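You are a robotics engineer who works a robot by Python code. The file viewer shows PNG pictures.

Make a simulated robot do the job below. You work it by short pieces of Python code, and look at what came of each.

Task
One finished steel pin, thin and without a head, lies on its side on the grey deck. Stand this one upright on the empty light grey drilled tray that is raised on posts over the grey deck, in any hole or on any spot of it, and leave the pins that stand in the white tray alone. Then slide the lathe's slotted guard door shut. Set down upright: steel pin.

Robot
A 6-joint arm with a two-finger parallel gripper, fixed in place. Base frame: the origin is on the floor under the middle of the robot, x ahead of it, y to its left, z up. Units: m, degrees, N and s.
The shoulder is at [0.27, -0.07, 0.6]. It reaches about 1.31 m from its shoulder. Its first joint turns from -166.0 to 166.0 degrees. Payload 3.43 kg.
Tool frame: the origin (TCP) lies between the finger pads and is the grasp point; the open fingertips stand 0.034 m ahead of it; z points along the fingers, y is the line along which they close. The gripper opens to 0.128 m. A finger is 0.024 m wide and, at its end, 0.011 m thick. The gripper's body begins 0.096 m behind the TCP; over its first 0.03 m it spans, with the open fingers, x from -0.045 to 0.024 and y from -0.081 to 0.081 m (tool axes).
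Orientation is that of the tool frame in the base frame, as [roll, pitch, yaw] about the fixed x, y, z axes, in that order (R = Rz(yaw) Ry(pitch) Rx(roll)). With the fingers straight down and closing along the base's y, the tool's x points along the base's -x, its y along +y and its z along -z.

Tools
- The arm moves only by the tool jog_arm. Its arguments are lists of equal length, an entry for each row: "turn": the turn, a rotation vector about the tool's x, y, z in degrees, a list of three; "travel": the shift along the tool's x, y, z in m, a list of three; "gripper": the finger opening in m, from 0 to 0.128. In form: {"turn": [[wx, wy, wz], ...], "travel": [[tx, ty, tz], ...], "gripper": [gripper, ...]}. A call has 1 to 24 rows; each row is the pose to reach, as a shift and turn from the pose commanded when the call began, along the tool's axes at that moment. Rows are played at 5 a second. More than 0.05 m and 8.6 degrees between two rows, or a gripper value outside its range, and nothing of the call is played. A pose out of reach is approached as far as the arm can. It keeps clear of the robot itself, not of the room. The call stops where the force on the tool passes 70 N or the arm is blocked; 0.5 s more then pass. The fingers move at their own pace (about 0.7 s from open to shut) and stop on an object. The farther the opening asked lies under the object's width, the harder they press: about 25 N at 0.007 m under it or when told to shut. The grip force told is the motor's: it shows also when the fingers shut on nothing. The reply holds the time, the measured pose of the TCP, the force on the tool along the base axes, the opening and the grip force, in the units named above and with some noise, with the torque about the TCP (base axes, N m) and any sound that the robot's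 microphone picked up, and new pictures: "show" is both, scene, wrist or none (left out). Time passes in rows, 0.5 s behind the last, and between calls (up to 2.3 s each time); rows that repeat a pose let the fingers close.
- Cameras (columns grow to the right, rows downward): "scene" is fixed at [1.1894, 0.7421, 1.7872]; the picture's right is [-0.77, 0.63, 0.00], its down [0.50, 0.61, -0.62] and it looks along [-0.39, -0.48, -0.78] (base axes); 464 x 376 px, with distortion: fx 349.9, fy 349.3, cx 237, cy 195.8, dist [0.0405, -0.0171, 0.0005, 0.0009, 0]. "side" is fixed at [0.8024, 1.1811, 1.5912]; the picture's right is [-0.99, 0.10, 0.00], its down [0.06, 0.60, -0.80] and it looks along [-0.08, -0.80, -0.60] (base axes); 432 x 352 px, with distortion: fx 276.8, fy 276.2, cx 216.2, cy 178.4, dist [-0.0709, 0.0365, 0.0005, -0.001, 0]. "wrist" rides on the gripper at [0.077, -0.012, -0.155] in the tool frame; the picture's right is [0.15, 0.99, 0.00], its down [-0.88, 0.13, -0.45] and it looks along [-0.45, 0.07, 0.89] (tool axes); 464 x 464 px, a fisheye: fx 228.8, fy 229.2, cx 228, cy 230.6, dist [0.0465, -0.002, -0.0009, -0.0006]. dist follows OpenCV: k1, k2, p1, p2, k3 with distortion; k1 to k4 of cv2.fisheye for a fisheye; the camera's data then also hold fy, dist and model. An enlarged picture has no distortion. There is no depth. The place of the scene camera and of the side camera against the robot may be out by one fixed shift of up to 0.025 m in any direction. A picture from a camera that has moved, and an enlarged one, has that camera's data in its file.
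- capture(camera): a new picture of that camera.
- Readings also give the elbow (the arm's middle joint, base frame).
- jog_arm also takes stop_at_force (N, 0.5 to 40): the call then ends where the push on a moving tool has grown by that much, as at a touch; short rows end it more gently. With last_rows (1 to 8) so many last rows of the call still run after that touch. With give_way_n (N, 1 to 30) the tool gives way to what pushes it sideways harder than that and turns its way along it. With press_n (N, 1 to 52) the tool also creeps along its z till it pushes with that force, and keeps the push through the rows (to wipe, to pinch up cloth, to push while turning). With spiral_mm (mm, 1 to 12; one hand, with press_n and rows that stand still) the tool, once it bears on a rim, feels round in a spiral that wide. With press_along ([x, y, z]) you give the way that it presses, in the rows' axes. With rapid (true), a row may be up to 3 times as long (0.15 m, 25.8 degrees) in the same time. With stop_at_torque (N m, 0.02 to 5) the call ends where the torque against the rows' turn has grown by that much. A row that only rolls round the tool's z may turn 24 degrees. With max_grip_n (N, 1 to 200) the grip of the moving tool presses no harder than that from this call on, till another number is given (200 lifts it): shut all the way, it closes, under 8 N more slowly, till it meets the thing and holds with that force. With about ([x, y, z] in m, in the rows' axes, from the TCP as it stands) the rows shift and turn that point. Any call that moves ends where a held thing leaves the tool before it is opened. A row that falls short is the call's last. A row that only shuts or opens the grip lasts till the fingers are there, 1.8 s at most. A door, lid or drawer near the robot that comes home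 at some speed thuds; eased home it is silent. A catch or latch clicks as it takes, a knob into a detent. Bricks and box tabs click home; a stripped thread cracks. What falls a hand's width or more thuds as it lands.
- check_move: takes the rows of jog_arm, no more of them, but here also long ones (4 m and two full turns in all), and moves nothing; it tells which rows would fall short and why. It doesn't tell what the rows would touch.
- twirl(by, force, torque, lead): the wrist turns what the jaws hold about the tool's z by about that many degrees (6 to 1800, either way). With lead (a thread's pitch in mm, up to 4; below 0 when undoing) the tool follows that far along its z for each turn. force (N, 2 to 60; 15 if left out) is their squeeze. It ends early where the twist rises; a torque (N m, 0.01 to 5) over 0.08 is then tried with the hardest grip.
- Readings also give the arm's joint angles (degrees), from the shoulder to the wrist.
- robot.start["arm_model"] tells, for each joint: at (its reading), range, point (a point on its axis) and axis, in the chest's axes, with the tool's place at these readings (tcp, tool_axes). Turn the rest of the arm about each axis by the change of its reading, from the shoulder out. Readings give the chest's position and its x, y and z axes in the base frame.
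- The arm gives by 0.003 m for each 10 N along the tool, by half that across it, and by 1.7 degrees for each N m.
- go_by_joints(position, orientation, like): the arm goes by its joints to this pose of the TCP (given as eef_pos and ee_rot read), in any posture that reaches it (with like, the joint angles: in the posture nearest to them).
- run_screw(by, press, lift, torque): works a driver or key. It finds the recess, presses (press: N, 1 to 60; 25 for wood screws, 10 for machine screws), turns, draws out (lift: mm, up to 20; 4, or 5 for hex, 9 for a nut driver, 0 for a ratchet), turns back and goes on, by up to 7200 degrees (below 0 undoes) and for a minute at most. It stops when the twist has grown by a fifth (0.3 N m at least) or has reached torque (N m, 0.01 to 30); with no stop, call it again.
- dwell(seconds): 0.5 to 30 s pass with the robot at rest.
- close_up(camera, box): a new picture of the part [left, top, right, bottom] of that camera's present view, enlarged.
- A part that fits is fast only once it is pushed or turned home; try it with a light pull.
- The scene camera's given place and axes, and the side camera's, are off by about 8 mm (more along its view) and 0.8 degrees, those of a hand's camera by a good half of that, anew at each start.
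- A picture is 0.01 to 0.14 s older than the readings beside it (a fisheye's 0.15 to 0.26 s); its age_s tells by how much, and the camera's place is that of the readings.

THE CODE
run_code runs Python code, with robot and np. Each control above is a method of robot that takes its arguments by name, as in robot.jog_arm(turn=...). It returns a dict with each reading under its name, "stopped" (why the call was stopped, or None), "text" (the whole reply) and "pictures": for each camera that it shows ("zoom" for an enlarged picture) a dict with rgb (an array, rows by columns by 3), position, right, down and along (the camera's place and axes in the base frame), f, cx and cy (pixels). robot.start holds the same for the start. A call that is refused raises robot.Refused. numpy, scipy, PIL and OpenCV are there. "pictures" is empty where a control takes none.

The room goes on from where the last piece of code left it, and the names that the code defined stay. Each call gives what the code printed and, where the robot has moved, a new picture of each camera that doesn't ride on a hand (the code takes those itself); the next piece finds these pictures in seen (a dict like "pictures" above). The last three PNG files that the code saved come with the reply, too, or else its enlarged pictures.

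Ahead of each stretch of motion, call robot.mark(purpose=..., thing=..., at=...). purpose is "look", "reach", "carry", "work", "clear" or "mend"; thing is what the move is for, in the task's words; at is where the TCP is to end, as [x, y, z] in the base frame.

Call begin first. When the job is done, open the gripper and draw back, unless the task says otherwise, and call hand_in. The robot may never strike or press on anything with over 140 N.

Request:
begin()

```text
The code runs in /workdir/runs/start0.
t: 0.0
eef_pos: [0.625, 0.1981, 1.0802]
ee_rot: [-180.0, 0.1, -180.0]
force: [-0.3, -0.2, 0.0]
moment: [0.02, 0.0, -0.02]
grip_width: 0.1278
grasp_force: 0.1
joint angles: [-37.2, -6.4, 0.0, 82.7, -0.1, 103.6, 37.1]
elbow: [0.2527, -0.085, 1.175]
chest position: [0.2718, -0.0004, 0.5986]
chest axes: [[1.0, 0.0002, -0.0013], [-0.0002, 1.0, 0.0002], [0.0013, -0.0002, 1.0]]
at 0 s; pictures: scene, side
```

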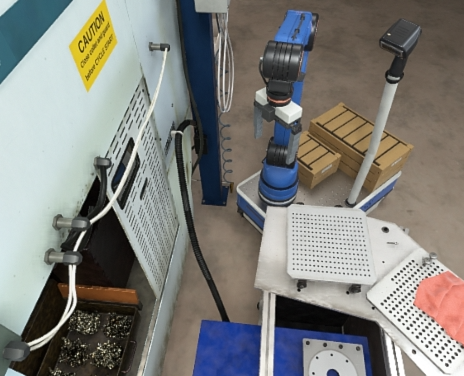

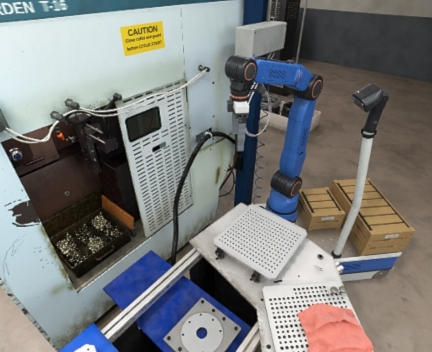

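```python
from PIL import Image
import json
s=robot.start
print({k:(v if k not in('pictures','text') else '...') for k,v in s.items()})
for k,p in s['pictures'].items():
    print(k,{a:b for a,b in p.items() if a!='rgb'})
def save(p,name,scale=1):
    im=Image.fromarray(np.asarray(p['rgb']).astype(np.uint8))
    if scale!=1: im=im.resize((int(im.width*scale),int(im.height*scale)),Image.LANCZOS)
    im.save(name)
a=robot.close_up(camera='scene',box=[250,180,464,376]); print(a['text'])
save(a['pictures']['zoom'],'a.png',2)
b=robot.close_up(camera='side',box=[180,180,400,352])
save(b['pictures']['zoom'],'b.png',2)
w=robot.capture(camera='wrist')
save(w['pictures']['wrist'],'c.png',2)
print({a:b for a,b in w['pictures']['wrist'].items() if a!='rgb'})
```

```text
{'stopped': None, 'text': '...', 't': 0.0, 'eef_pos': [0.625, 0.1981, 1.0802], 'ee_rot': [-180.0, 0.1, -180.0], 'force': [-0.3, -0.2, 0.0], 'moment': [0.02, 0.0, -0.02], 'grip_width': 0.1278, 'grasp_force': 0.1, 'joint angles': [-37.2, -6.4, 0.0, 82.7, -0.1, 103.6, 37.1], 'elbow': [0.2527, -0.085, 1.175], 'chest position': [0.2718, -0.0004, 0.5986], 'chest axes': [[1.0, 0.0002, -0.0013], [-0.0002, 1.0, 0.0002], [0.0013, -0.0002, 1.0]], 'pictures': '...', 'arm_model': {'at': [-37.19, -6.43, 0.0, 82.72, -0.08, 103.61, 37.14], 'range': [[-164.0, 164.0], [-84.0, 118.0], [0.0, 0.0], [2.0, 147.0], [-164.0, 164.0], [-115.0, 115.0], [-172.0, 172.0]], 'point': [[-0.0006, -0.0699, -0.1634], [-0.0008, -0.0699, 0.0016], [-0.0163, -0.0814, 0.1722], [-0.0171, -0.0815, 0.5754], [0.0951, 0.0037, 0.6561], [0.3516, 0.1985, 0.735], [0.3518, 0.1984, 0.665]], 'axis': [[0.0013, -0.0002, -1.0], [-0.6045, 0.7966, -0.001], [0.0, 0.0, 0.0], [-0.6045, 0.7966, -0.001], [0.7736, 0.5873, 0.2379], [-0.6042, 0.7968, -0.0024], [0.0036, -0.0002, -1.0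]], 'slides': [False, False, False, False, False, False, False], 'tcp': [0.3525, 0.1984, 0.484], 'tool_axes': [[-1.0, -0.0005, -0.0036], [-0.0005, 1.0, -0.0003], [0.0036, -0.0002, -1.0]]}}
scene {'position': array([1.1894, 0.7421, 1.7872]), 'right': array([-0.7735,  0.6337,  0.    ]), 'down': array([ 0.4963,  0.6058, -0.6218]), 'along': array([-0.3941, -0.481 , -0.7832]), 'f': 349.9, 'cx': 237.0, 'cy': 195.8, 'fy': 349.3, 'dist': array([ 0.0405, -0.0171,  0.0005,  0.0009,  0.    ]), 'model': 'radial', 'age_s': 0.052}
wrist {'position': array([0.5472, 0.1864, 1.2351]), 'right': array([-0.1471,  0.9891, -0.    ]), 'down': array([0.8803, 0.131 , 0.4558]), 'along': array([ 0.4509,  0.0671, -0.8901]), 'f': 228.8, 'cx': 228.0, 'cy': 230.6, 'fy': 229.2, 'dist': array([ 0.0465, -0.002 , -0.0009, -0.0006]), 'model': 'fisheye', 'age_s': 0.198}
side {'position': array([0.8024, 1.1811, 1.5912]), 'right': array([-0.9948,  0.1014,  0.    ]), 'down': array([ 0.0608,  0.5967, -0.8001]), 'along': array([-0.0811, -0.796 , -0.5998]), 'f': 276.8, 'cx': 216.2, 'cy': 178.4, 'fy': 276.2, 'dist': array([-0.0709,  0.0365,  0.0005, -0.001 ,  0.    ]), 'model': 'radial', 'age_s': 0.052}
1.96 times; it has an f, cx and cy of its own
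{'position': array([0.5472, 0.1864, 1.2351]), 'right': array([-0.1471,  0.9891, -0.    ]), 'down': array([0.8803, 0.131 , 0.4558]), 'along': array([ 0.4509,  0.0671, -0.8901]), 'f': 228.8, 'cx': 228.0, 'cy': 230.6, 'fy': 229.2, 'dist': array([ 0.0465, -0.002 , -0.0009, -0.0006]), 'model': 'fisheye', 'age_s': 0.198}
at 0 s; pictures: a.png, b.png, c.png
```

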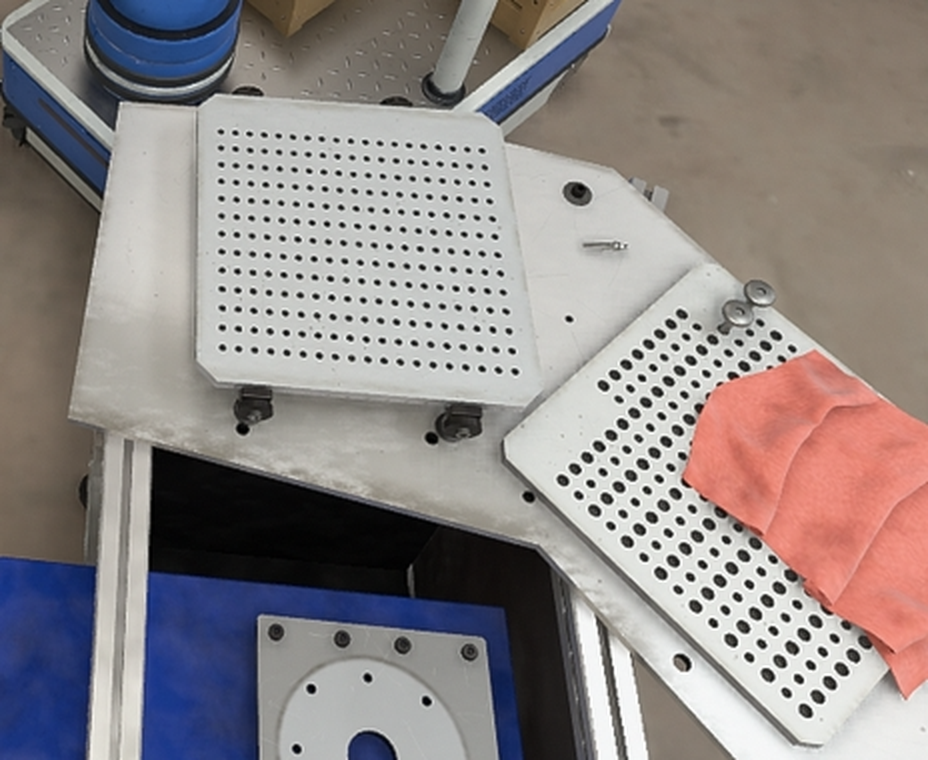

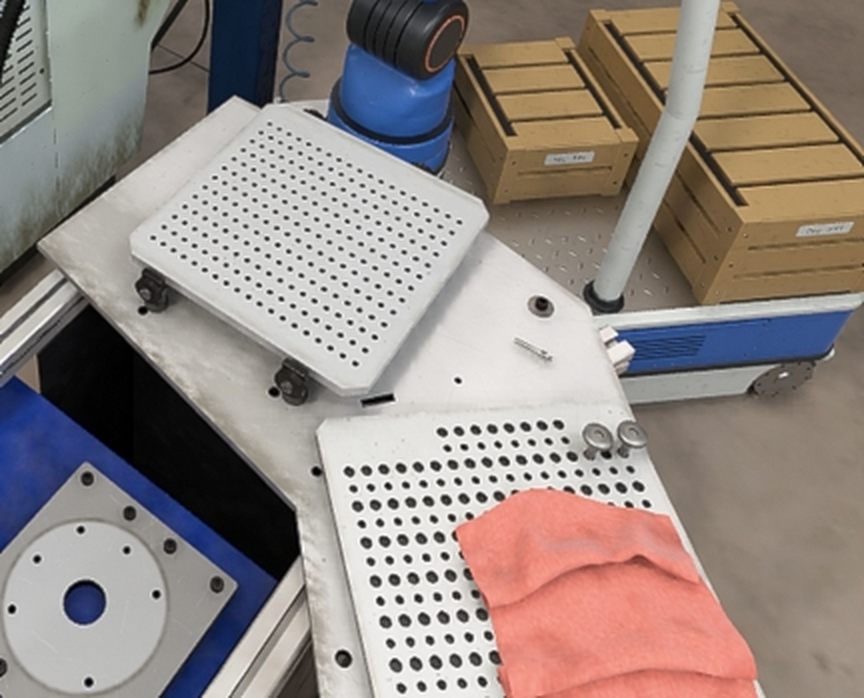

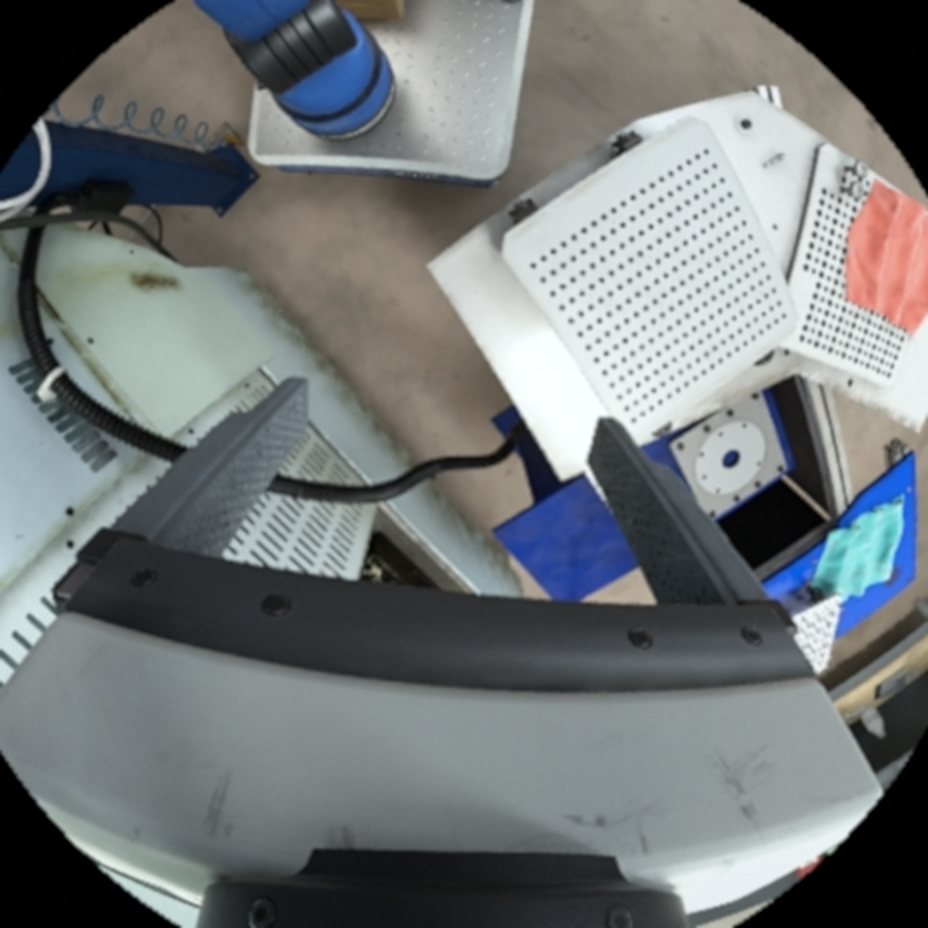

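```python
Z={}
def zoom(cam,cx,cy,half,name,scale=2,halfy=None):
    hy=halfy or half
    r=robot.close_up(camera=cam,box=[cx-half,cy-hy,cx+half,cy+hy])
    p=r['pictures']['zoom']; Z[name]=p
    save(p,name+'.png',scale)
    print(name,r['text'],p['rgb'].shape,{a:b for a,b in p.items() if a!='rgb'})
    return p
zoom('scene',390,240,25,'p_scene')
zoom('side',317,266,22,'p_side')
zoom('wrist',385,76,30,'p_wrist')
```

```text
p_scene 7.64 times; it has an f, cx and cy of its own (380, 464, 3) {'position': array([1.1894, 0.7421, 1.7872]), 'right': array([-0.7735,  0.6337,  0.    ]), 'down': array([ 0.4963,  0.6058, -0.6218]), 'along': array([-0.3941, -0.481 , -0.7832]), 'f': 2671.9, 'cx': -925.8, 'cy': -145.3, 'age_s': 0.052}
p_side 7.62 times; it has an f, cx and cy of its own (349, 432, 3) {'position': array([0.8024, 1.1811, 1.5912]), 'right': array([-0.9948,  0.1014,  0.    ]), 'down': array([ 0.0608,  0.5967, -0.8001]), 'along': array([-0.0811, -0.796 , -0.5998]), 'f': 2110.2, 'cx': -566.2, 'cy': -505.9, 'age_s': 0.052}
p_wrist 2.90 times; it has an f, cx and cy of its own (464, 464, 3) {'position': array([0.5472, 0.1864, 1.2351]), 'right': array([-0.1471,  0.9891, -0.    ]), 'down': array([0.8803, 0.131 , 0.4558]), 'along': array([ 0.4509,  0.0671, -0.8901]), 'f': 663.2, 'cx': -448.2, 'cy': 900.4, 'age_s': 0.198}
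at 0 s; pictures: p_scene.png, p_side.png, p_wrist.png
```

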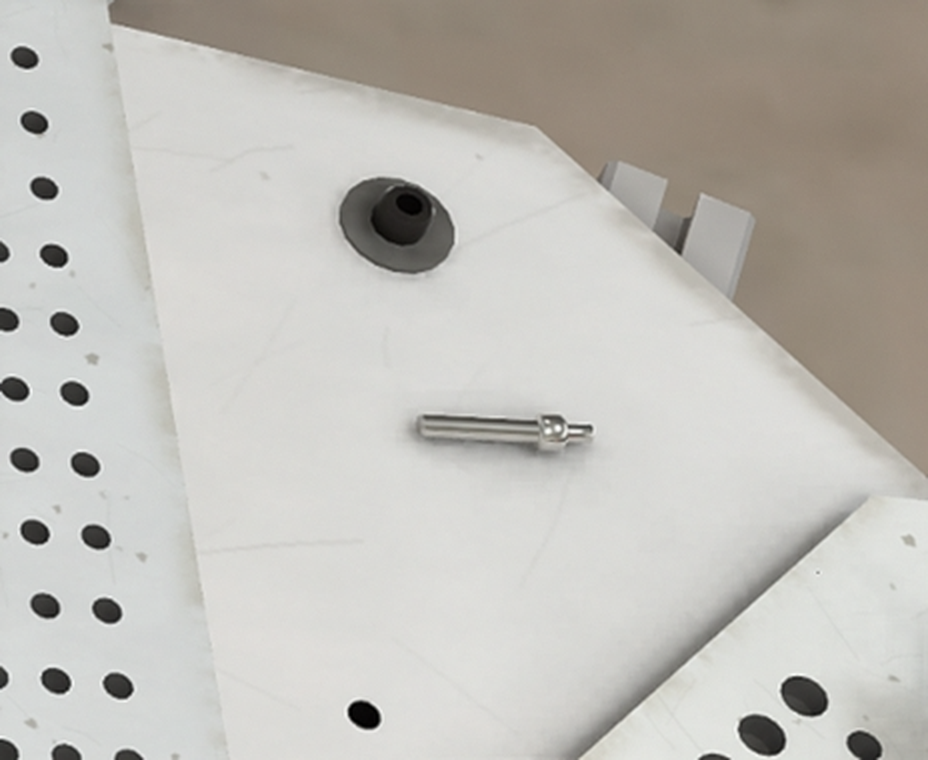

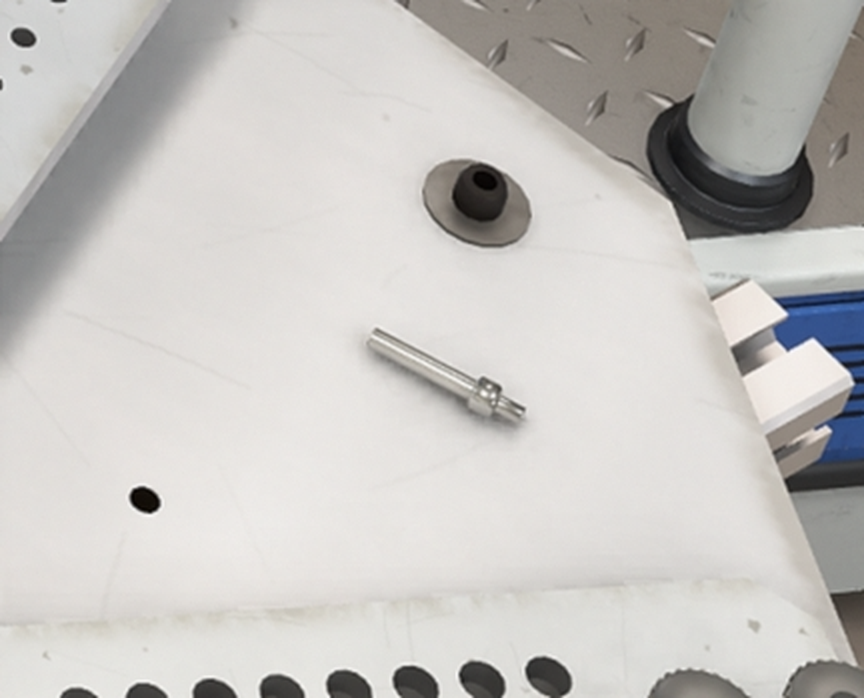

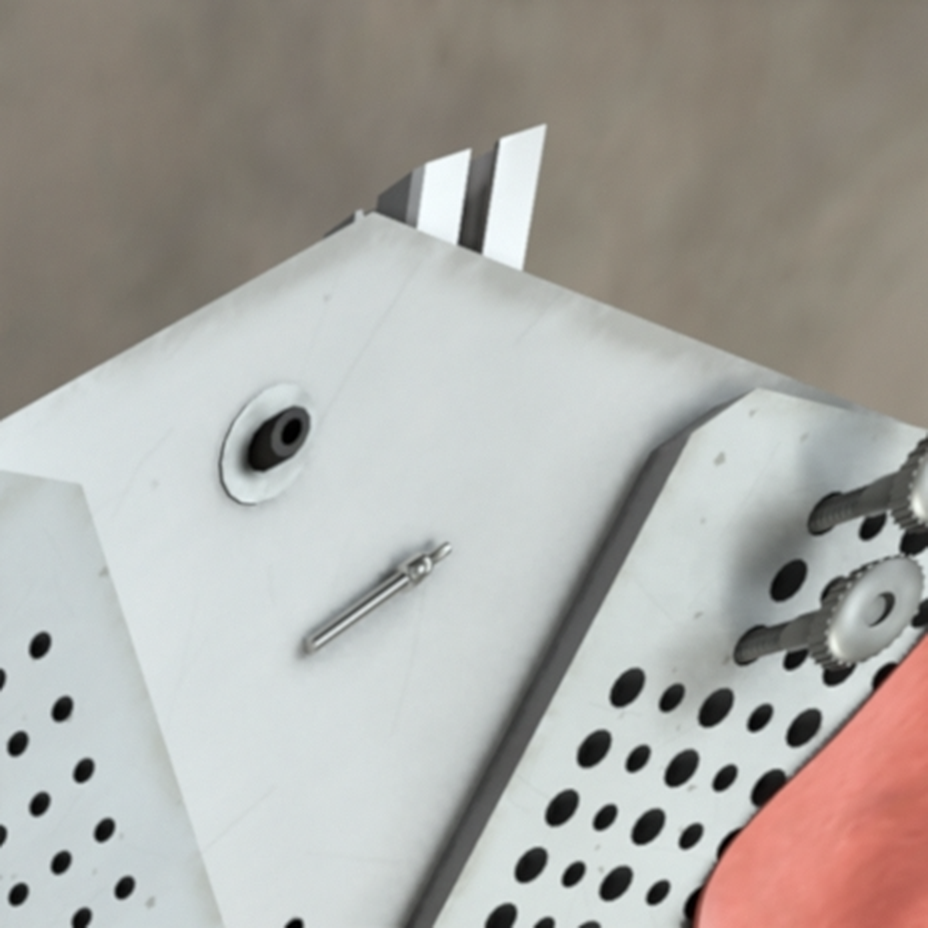

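```python
import cv2
from scipy.spatial.transform import Rotation as Rot
from scipy.optimize import least_squares
np.set_printoptions(precision=4,suppress=True,linewidth=160)
def ray(p,u,v):
    if 'dist' in p and p.get('model') in('radial','fisheye'):
        K=np.array([[p['f'],0,p['cx']],[0,p['fy'],p['cy']],[0,0,1.]])
        pt=np.array([[[u,v]]],float)
        if p['model']=='radial': x,y=cv2.undistortPoints(pt,K,np.array(p['dist'],float))[0,0]
        else: x,y=cv2.fisheye.undistortPoints(pt,K,np.array(p['dist'],float))[0,0]
    else:
        x=(u-p['cx'])/p['f']; y=(v-p['cy'])/p['f']
    d=np.array(p['right'])*x+np.array(p['down'])*y+np.array(p['along'])
    return np.array(p['position'],float),d/np.linalg.norm(d)
def tri(rays):
    A=np.zeros((3,3));b=np.zeros(3)
    for o,d in rays:
        M=np.eye(3)-np.outer(d,d);A+=M;b+=M@o
    x=np.linalg.solve(A,b)
    return x,[round(float(np.linalg.norm(np.cross(x-o,d))),4) for o,d in rays]
def r2(n,u,v,s=2): return ray(Z[n],(u+.5)/s-.5,(v+.5)/s-.5)
print(tri([r2('p_scene',418,425),r2('p_side',372,337),r2('p_wrist',309,647)]))
print(tri([r2('p_scene',594,431),r2('p_side',524,413),r2('p_wrist',449,546)]))
print('bolt',tri([r2('p_scene',408,203),r2('p_side',484,180),r2('p_wrist',291,432)]))
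print('corner',tri([r2('p_scene',537,126),r2('p_side',672,206),r2('p_wrist',373,211)]))
zoom('scene',331,244,52,'t_scene',halfy=43)
zoom('side',260,241,50,'t_side',halfy=41)
zoom('wrist',325,138,82,'t_wrist')
```

```text
(array([0.3476, 0.5676, 0.6663]), [0.008, 0.0052, 0.004])
(array([0.3193, 0.5957, 0.67  ]), [0.0083, 0.0059, 0.0039])
bolt (array([0.3025, 0.5285, 0.6734]), [0.0086, 0.0056, 0.0042])
corner (array([0.2489, 0.5328, 0.6616]), [0.0088, 0.0064, 0.004])
t_scene 4.43 times; it has an f, cx and cy of its own (380, 464, 3) {'position': array([1.1894, 0.7421, 1.7872]), 'right': array([-0.7735,  0.6337,  0.    ]), 'down': array([ 0.4963,  0.6058, -0.6218]), 'along': array([-0.3941, -0.481 , -0.7832]), 'f': 1548.4, 'cx': -181.3, 'cy': -22.7, 'age_s': 0.052}
t_side 4.17 times; it has an f, cx and cy of its own (349, 432, 3) {'position': array([0.8024, 1.1811, 1.5912]), 'right': array([-0.9948,  0.1014,  0.    ]), 'down': array([ 0.0608,  0.5967, -0.8001]), 'along': array([-0.0811, -0.796 , -0.5998]), 'f': 1153.9, 'cx': 29.9, 'cy': -90.6, 'age_s': 0.052}
t_wrist 1.74 times; it has an f, cx and cy of its own (464, 464, 3) {'position': array([0.5472, 0.1864, 1.2351]), 'right': array([-0.1471,  0.9891, -0.    ]), 'down': array([0.8803, 0.131 , 0.4558]), 'along': array([ 0.4509,  0.0671, -0.8901]), 'f': 398.2, 'cx': -26.4, 'cy': 479.7, 'age_s': 0.198}
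at 0 s; pictures: t_scene.png, t_side.png, t_wrist.png
```

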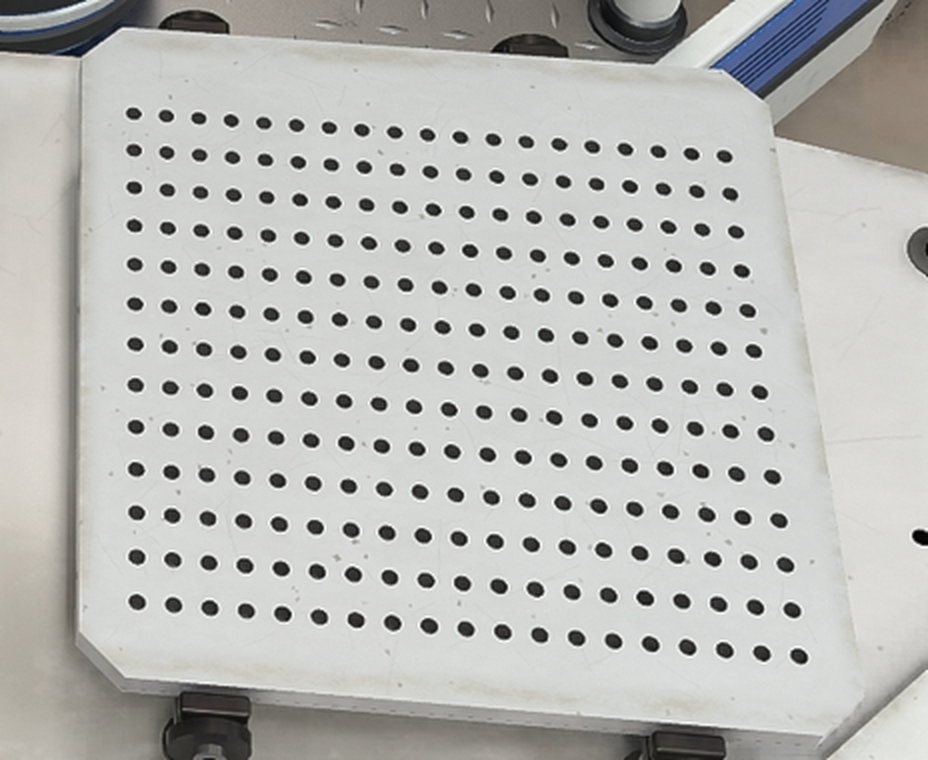

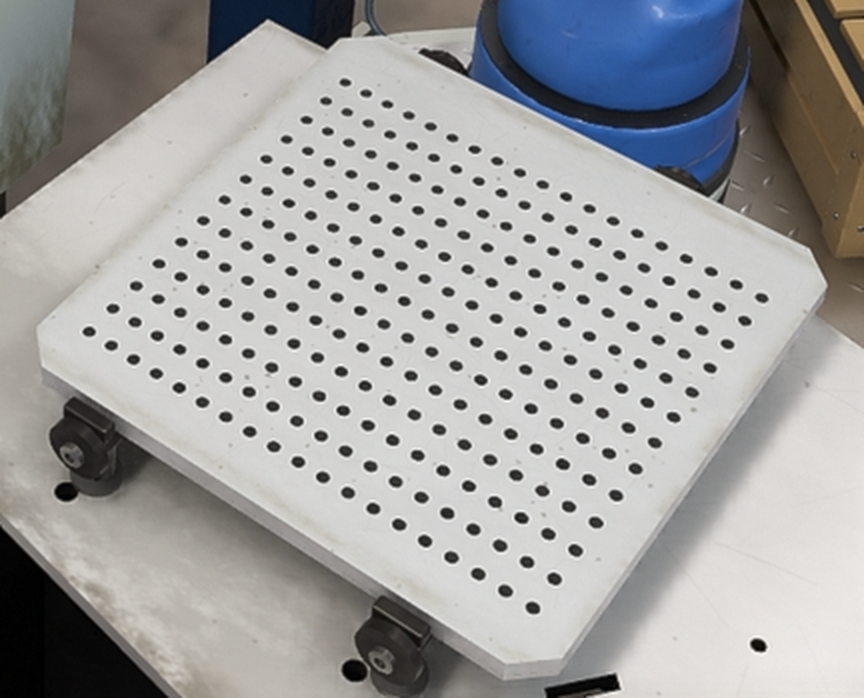

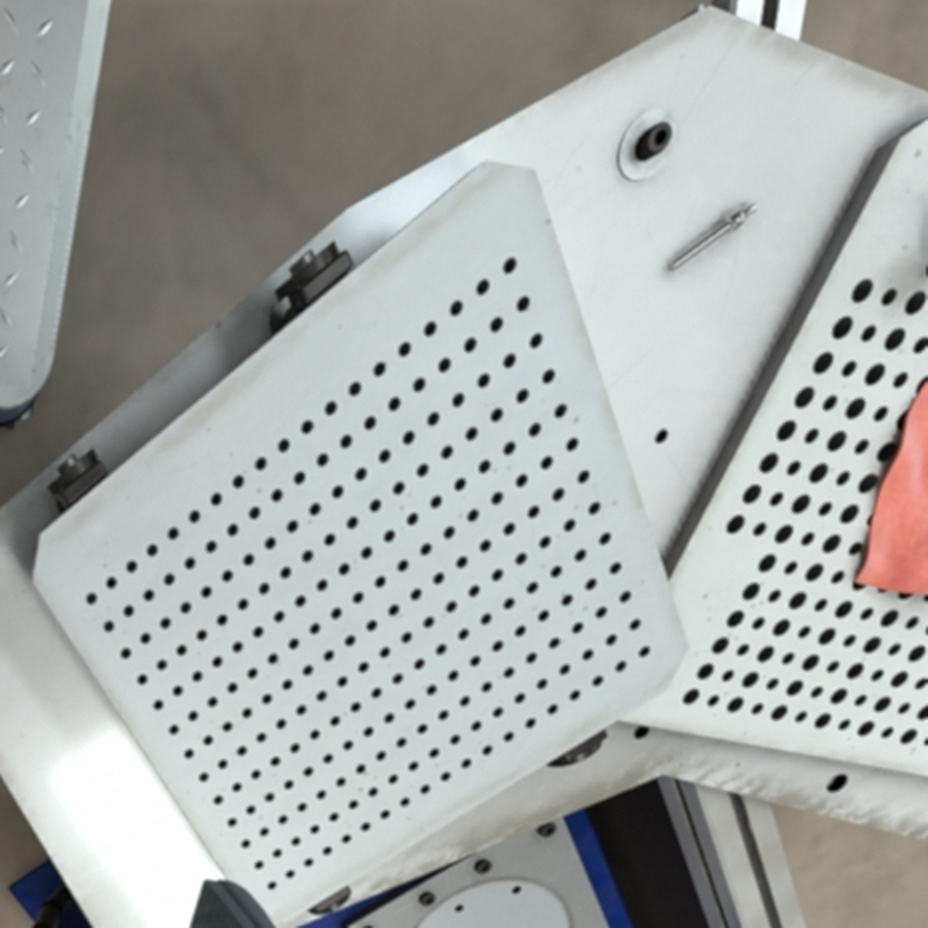

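```python
from scipy import ndimage as ndi
def blobs(p,thr=0.55,amin=3,amax=3000):
    g=np.asarray(p['rgb']).astype(float).mean(2)
    bg=ndi.median_filter(ndi.maximum_filter(g,3),21)
    m=g<thr*bg
    lab,n=ndi.label(m); out=[]
    for i,sl in enumerate(ndi.find_objects(lab)):
        a=(lab[sl]==i+1).sum()
        if a<amin or a>amax: continue
        mm=ndi.binary_dilation(lab==i+1,iterations=1)
        w=np.clip(bg*0.85-g,0,None)*mm
        c=ndi.center_of_mass(w); out.append((c[1],c[0],a))
    return np.array(out)
def gridmatch(p,corners,s=2,ij=[(0,0),(18,0),(18,12),(0,12)],tol=3):
    B=blobs(p,amin=2)
    H,_=cv2.findHomography(np.array(ij,float),(np.array(corners,float)+.5)/s-.5)
    G=np.array([(i,j) for i in range(19) for j in range(13)],float)
    P=cv2.perspectiveTransform(G[None],H)[0]
    res=[]
    for g,q in zip(G,P):
        d=np.linalg.norm(B[:,:2]-q,axis=1);k=d.argmin()
        if d[k]<tol: res.append((*g,*B[k]))
    res=np.array(res)
    H,_=cv2.findHomography(res[:,:2],res[:,2:4])
    e=cv2.perspectiveTransform(res[None,:,:2].copy(),H)[0]-res[:,2:4]
    print(len(res),e.std(0))
    return res
GM={}
GM['t_scene']=gridmatch(Z['t_scene'],[(133,113),(725,156),(798,656),(137,602)])
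GM['t_side']=gridmatch(Z['t_side'],[(345,82),(762,298),(532,608),(89,331)])
GM['t_wrist']=gridmatch(Z['t_wrist'],[(91,598),(510,265),(644,651),(272,885)])
for ij in [(0,0),(18,0),(18,12),(0,12)]:
    rs=[]
    for n in GM:
        r=GM[n]; k=np.where((r[:,0]==ij[0])&(r[:,1]==ij[1]))[0][0]
        rs.append(ray(Z[n],*r[k,2:4]))
    print(ij,tri(rs))
zoom('scene',120,190,140,'d_scene',halfy=120)
zoom('side',120,170,120,'d_side',halfy=100)
zoom('side',152,135,55,'d_side2',halfy=50)
```

```text
247 [0.0362 0.0327]
247 [0.0351 0.0349]
247 [0.0232 0.0222]
(0, 0) (array([0.5532, 0.2801, 0.7216]), [0.0097, 0.0014, 0.0087])
(18, 0) (array([0.3761, 0.4523, 0.7192]), [0.0088, 0.0045, 0.0051])
(18, 12) (array([0.5367, 0.6148, 0.7227]), [0.0072, 0.0038, 0.0042])
(0, 12) (array([0.7121, 0.4427, 0.7241]), [0.0081, 0.0013, 0.0071])
Traceback (most recent call last):
  File "code4", line 39, in <module>
    zoom('scene',120,190,140,'d_scene',halfy=120)
    ~~~~^^^^^^^^^^^^^^^^^^^^^^^^^^^^^^^^^^^^^^^^^
  File "code2", line 5, in zoom
    r=robot.close_up(camera=cam,box=[cx-half,cy-hy,cx+half,cy+hy])
Refused: -20 is not a number from 0 to 464
at 0 s; pictures: none, as the robot has not moved
```

```python
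zoom('scene',125,220,125,'d_scene',halfy=150)
zoom('side',120,170,120,'d_side',halfy=100)
zoom('side',152,135,55,'d_side2',halfy=55)
```

```text
d_scene 1.27 times; it has an f, cx and cy of its own (380, 464, 3) {'position': array([1.1894, 0.7421, 1.7872]), 'right': array([-0.7735,  0.6337,  0.    ]), 'down': array([ 0.4963,  0.6058, -0.6218]), 'along': array([-0.3941, -0.481 , -0.7832]), 'f': 446.0, 'cx': 302.1, 'cy': 159.8, 'age_s': 0.052}
d_side 1.69 times; it has an f, cx and cy of its own (349, 432, 3) {'position': array([0.8024, 1.1811, 1.5912]), 'right': array([-0.9948,  0.1014,  0.    ]), 'down': array([ 0.0608,  0.5967, -0.8001]), 'along': array([-0.0811, -0.796 , -0.5998]), 'f': 467.3, 'cx': 383.9, 'cy': 189.5, 'age_s': 0.052}
d_side2 3.11 times; it has an f, cx and cy of its own (349, 432, 3) {'position': array([0.8024, 1.1811, 1.5912]), 'right': array([-0.9948,  0.1014,  0.    ]), 'down': array([ 0.0608,  0.5967, -0.8001]), 'along': array([-0.0811, -0.796 , -0.5998]), 'f': 861.5, 'cx': 419.1, 'cy': 312.8, 'age_s': 0.052}
at 0 s; pictures: d_scene.png, d_side.png, d_side2.png
```

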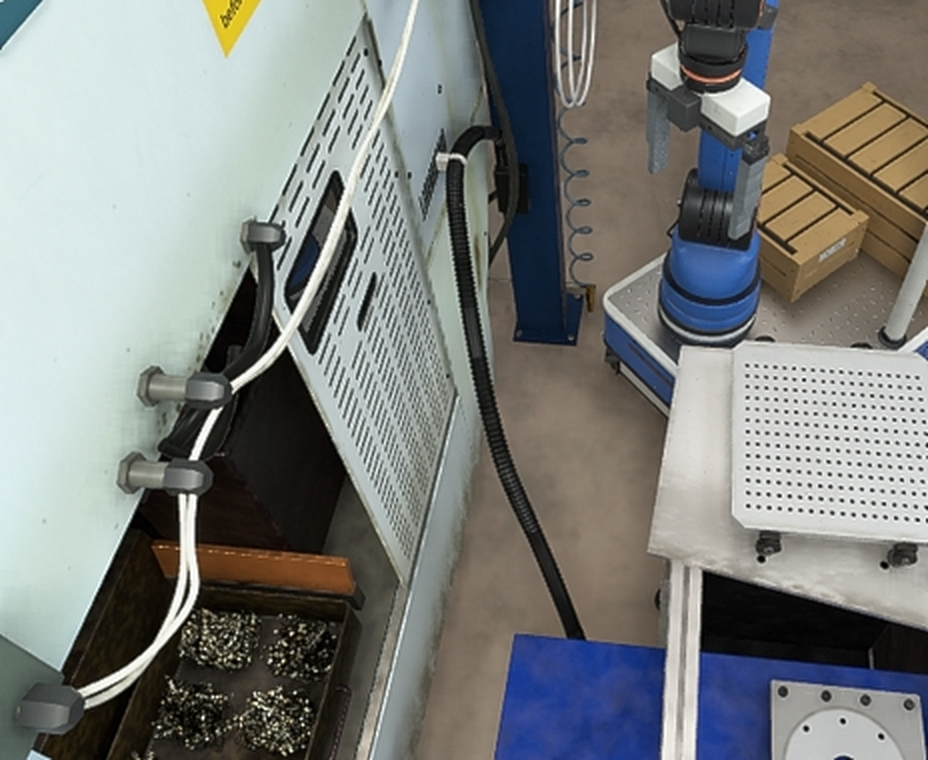

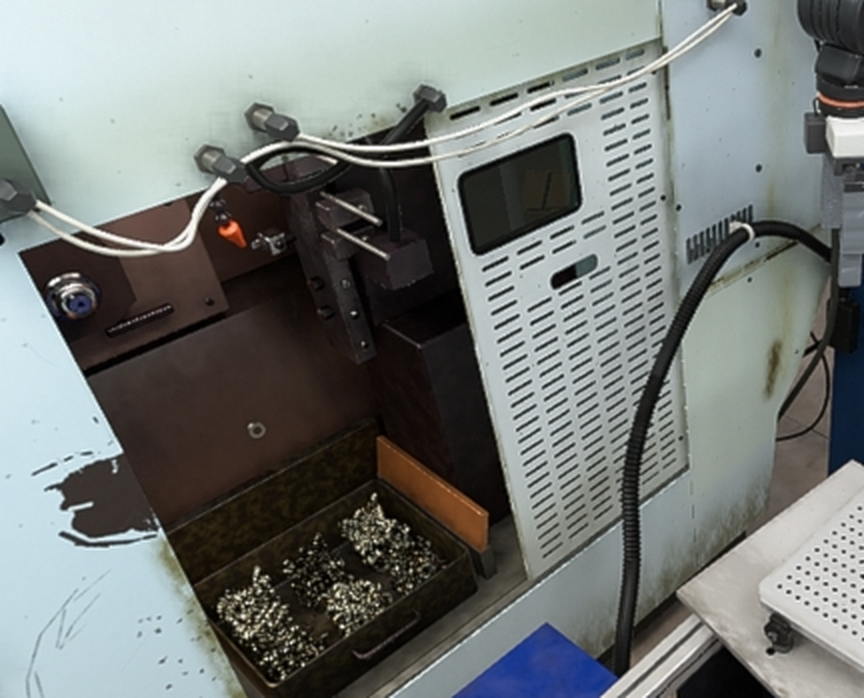

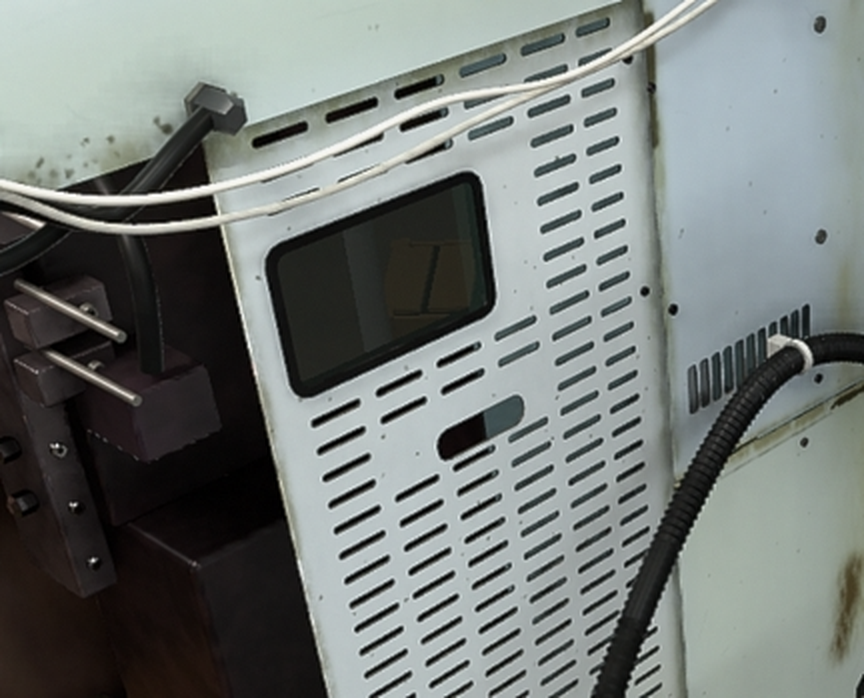

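```python
zoom('side',158,147,36,'d_side3',halfy=29)
zoom('scene',138,175,45,'d_scene3',halfy=45)
zoom('wrist',130,250,110,'d_wrist')
```

```text
d_side3 5.92 times; it has an f, cx and cy of its own (349, 432, 3) {'position': array([0.8024, 1.1811, 1.5912]), 'right': array([-0.9948,  0.1014,  0.    ]), 'down': array([ 0.0608,  0.5967, -0.8001]), 'along': array([-0.0811, -0.796 , -0.5998]), 'f': 1639.7, 'cx': 563.4, 'cy': 363.1, 'age_s': 0.052}
d_scene3 4.22 times; it has an f, cx and cy of its own (380, 464, 3) {'position': array([1.1894, 0.7421, 1.7872]), 'right': array([-0.7735,  0.6337,  0.    ]), 'down': array([ 0.4963,  0.6058, -0.6218]), 'along': array([-0.3941, -0.481 , -0.7832]), 'f': 1477.6, 'cx': 648.3, 'cy': 278.0, 'age_s': 0.052}
d_wrist 1.39 times; it has an f, cx and cy of its own (464, 464, 3) {'position': array([0.5472, 0.1864, 1.2351]), 'right': array([-0.1471,  0.9891, -0.    ]), 'down': array([0.8803, 0.131 , 0.4558]), 'along': array([ 0.4509,  0.0671, -0.8901]), 'f': 319.0, 'cx': 445.3, 'cy': 183.1, 'age_s': 0.198}
at 0 s; pictures: d_side3.png, d_scene3.png, d_wrist.png
```

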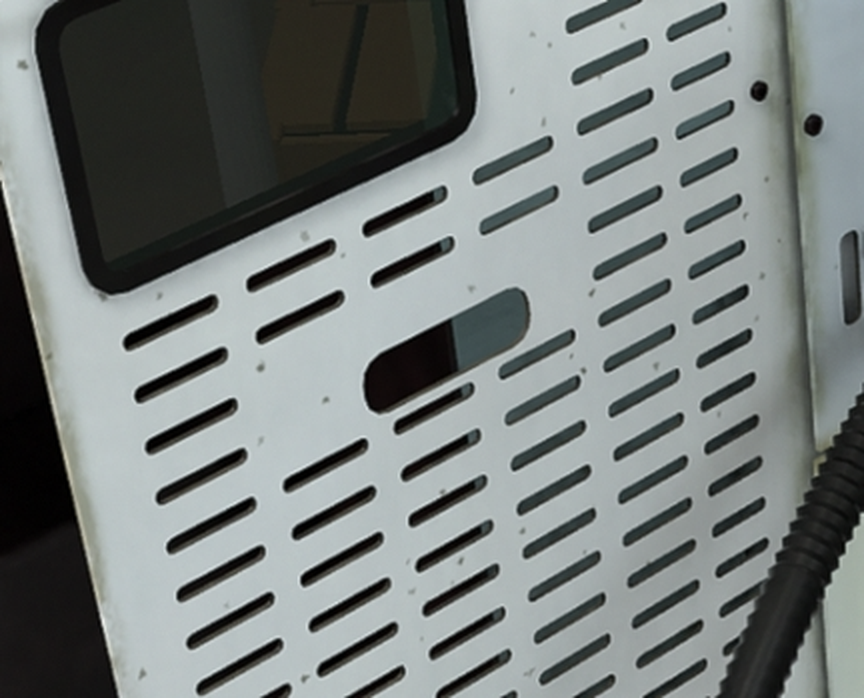

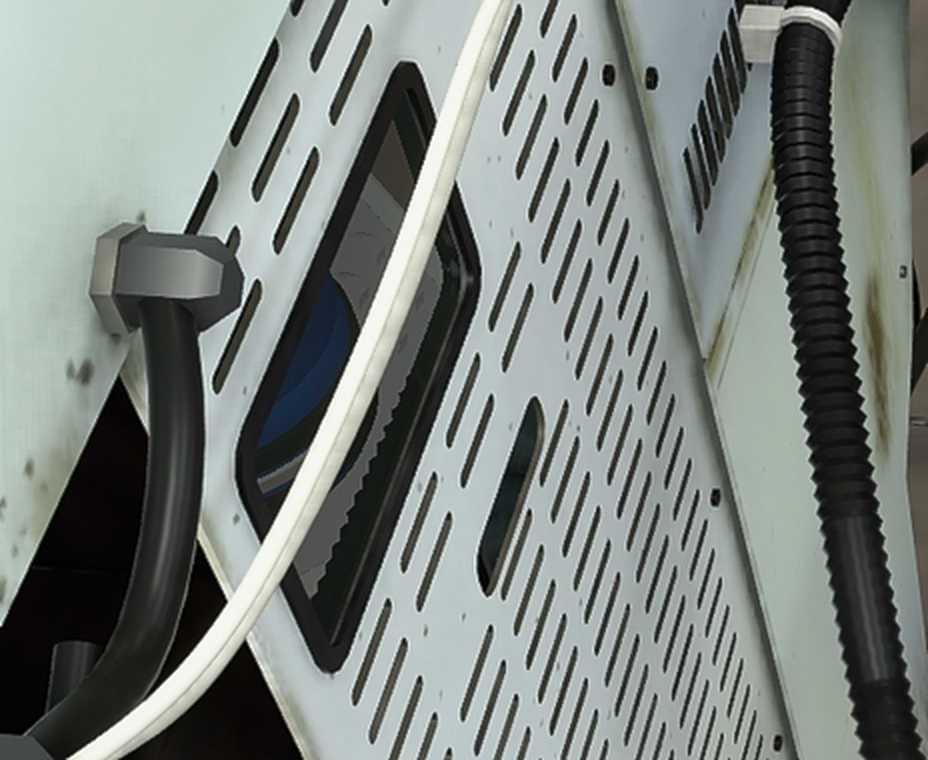

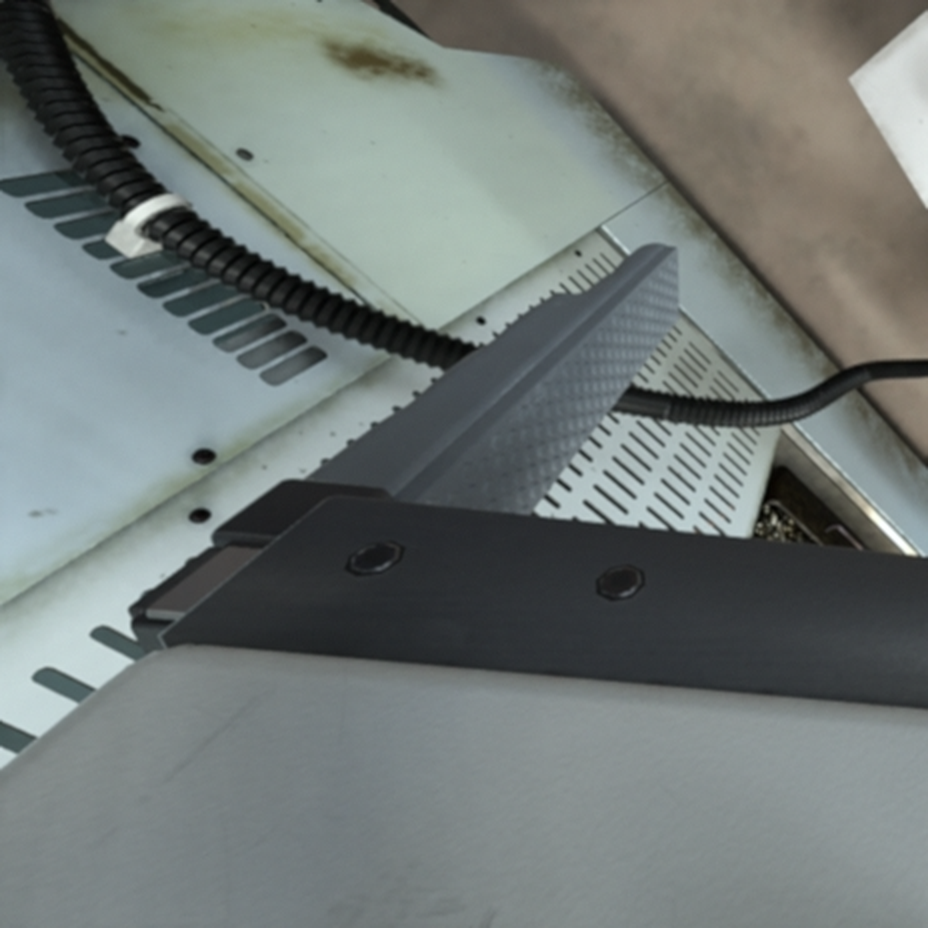

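```python
zoom('side',165,210,50,'d_side4',halfy=40)
zoom('scene',160,260,50,'d_scene4',halfy=55)
zoom('scene',135,115,50,'d_scene5',halfy=55)
```

```text
d_side4 4.27 times; it has an f, cx and cy of its own (349, 432, 3) {'position': array([0.8024, 1.1811, 1.5912]), 'right': array([-0.9948,  0.1014,  0.    ]), 'down': array([ 0.0608,  0.5967, -0.8001]), 'along': array([-0.0811, -0.796 , -0.5998]), 'f': 1181.6, 'cx': 437.0, 'cy': 37.9, 'age_s': 0.052}
d_scene4 3.47 times; it has an f, cx and cy of its own (380, 464, 3) {'position': array([1.1894, 0.7421, 1.7872]), 'right': array([-0.7735,  0.6337,  0.    ]), 'down': array([ 0.4963,  0.6058, -0.6218]), 'along': array([-0.3941, -0.481 , -0.7832]), 'f': 1212.7, 'cx': 497.7, 'cy': -31.8, 'age_s': 0.052}
d_scene5 3.47 times; it has an f, cx and cy of its own (380, 464, 3) {'position': array([1.1894, 0.7421, 1.7872]), 'right': array([-0.7735,  0.6337,  0.    ]), 'down': array([ 0.4963,  0.6058, -0.6218]), 'along': array([-0.3941, -0.481 , -0.7832]), 'f': 1214.5, 'cx': 584.0, 'cy': 469.5, 'age_s': 0.052}
at 0 s; pictures: d_side4.png, d_scene4.png, d_scene5.png
```

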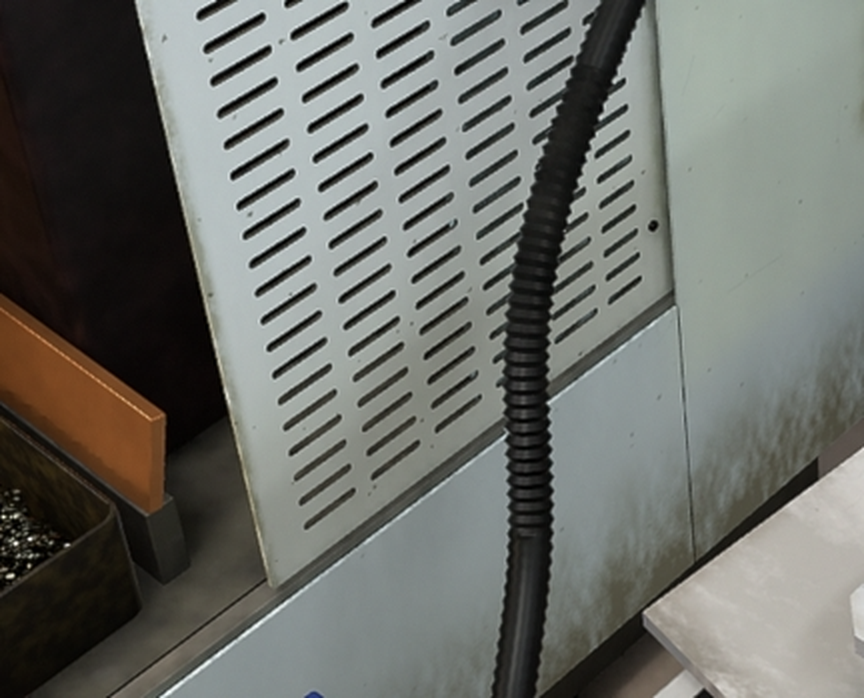

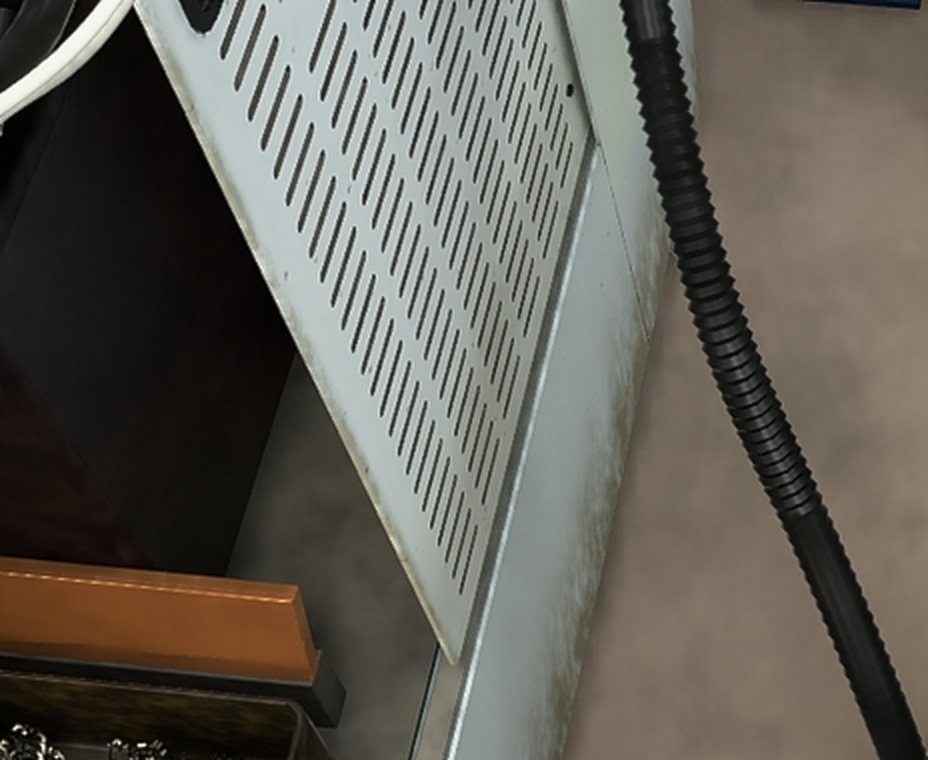

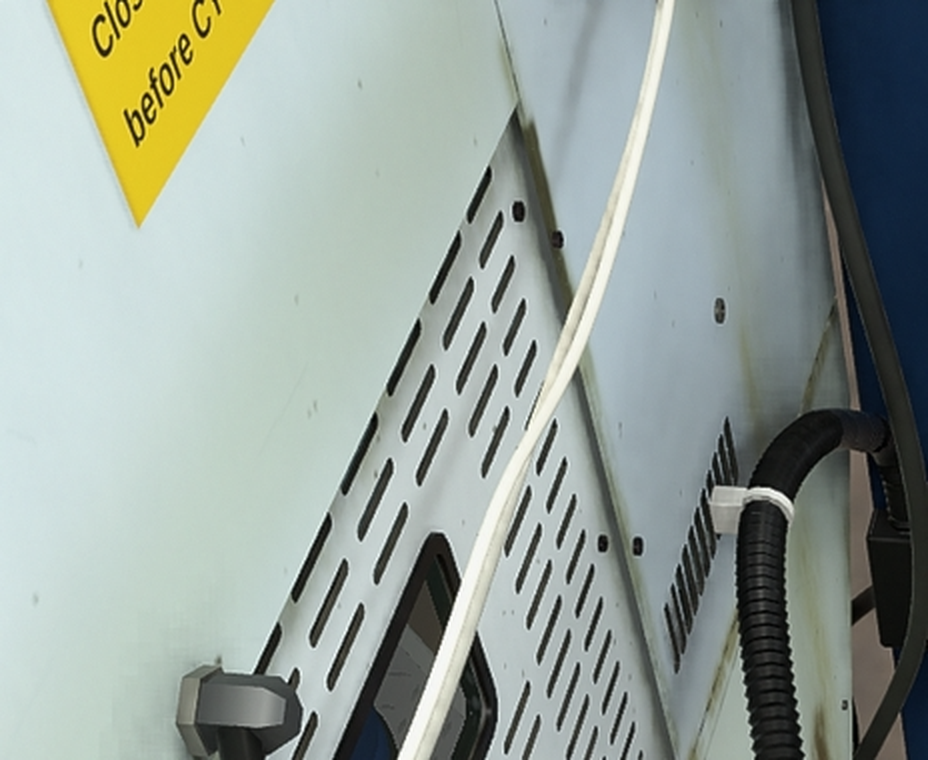

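```python
zoom('scene',275,128,42,'g_scene',halfy=42)
zoom('side',241,125,32,'g_side',halfy=32)
zoom('wrist',228,230,110,'g_wrist')
```

```text
g_scene 4.53 times; it has an f, cx and cy of its own (380, 464, 3) {'position': array([1.1894, 0.7421, 1.7872]), 'right': array([-0.7735,  0.6337,  0.    ]), 'down': array([ 0.4963,  0.6058, -0.6218]), 'along': array([-0.3941, -0.481 , -0.7832]), 'f': 1586.4, 'cx': 60.2, 'cy': 496.9, 'age_s': 0.052}
g_side 5.38 times; it has an f, cx and cy of its own (349, 432, 3) {'position': array([0.8024, 1.1811, 1.5912]), 'right': array([-0.9948,  0.1014,  0.    ]), 'down': array([ 0.0608,  0.5967, -0.8001]), 'along': array([-0.0811, -0.796 , -0.5998]), 'f': 1488.1, 'cx': 81.1, 'cy': 464.5, 'age_s': 0.052}
g_wrist 1.82 times; it has an f, cx and cy of its own (464, 464, 3) {'position': array([0.5472, 0.1864, 1.2351]), 'right': array([-0.1471,  0.9891, -0.    ]), 'down': array([0.8803, 0.131 , 0.4558]), 'along': array([ 0.4509,  0.0671, -0.8901]), 'f': 417.0, 'cx': 231.8, 'cy': 233.3, 'age_s': 0.198}
at 0 s; pictures: g_scene.png, g_side.png, g_wrist.png
```

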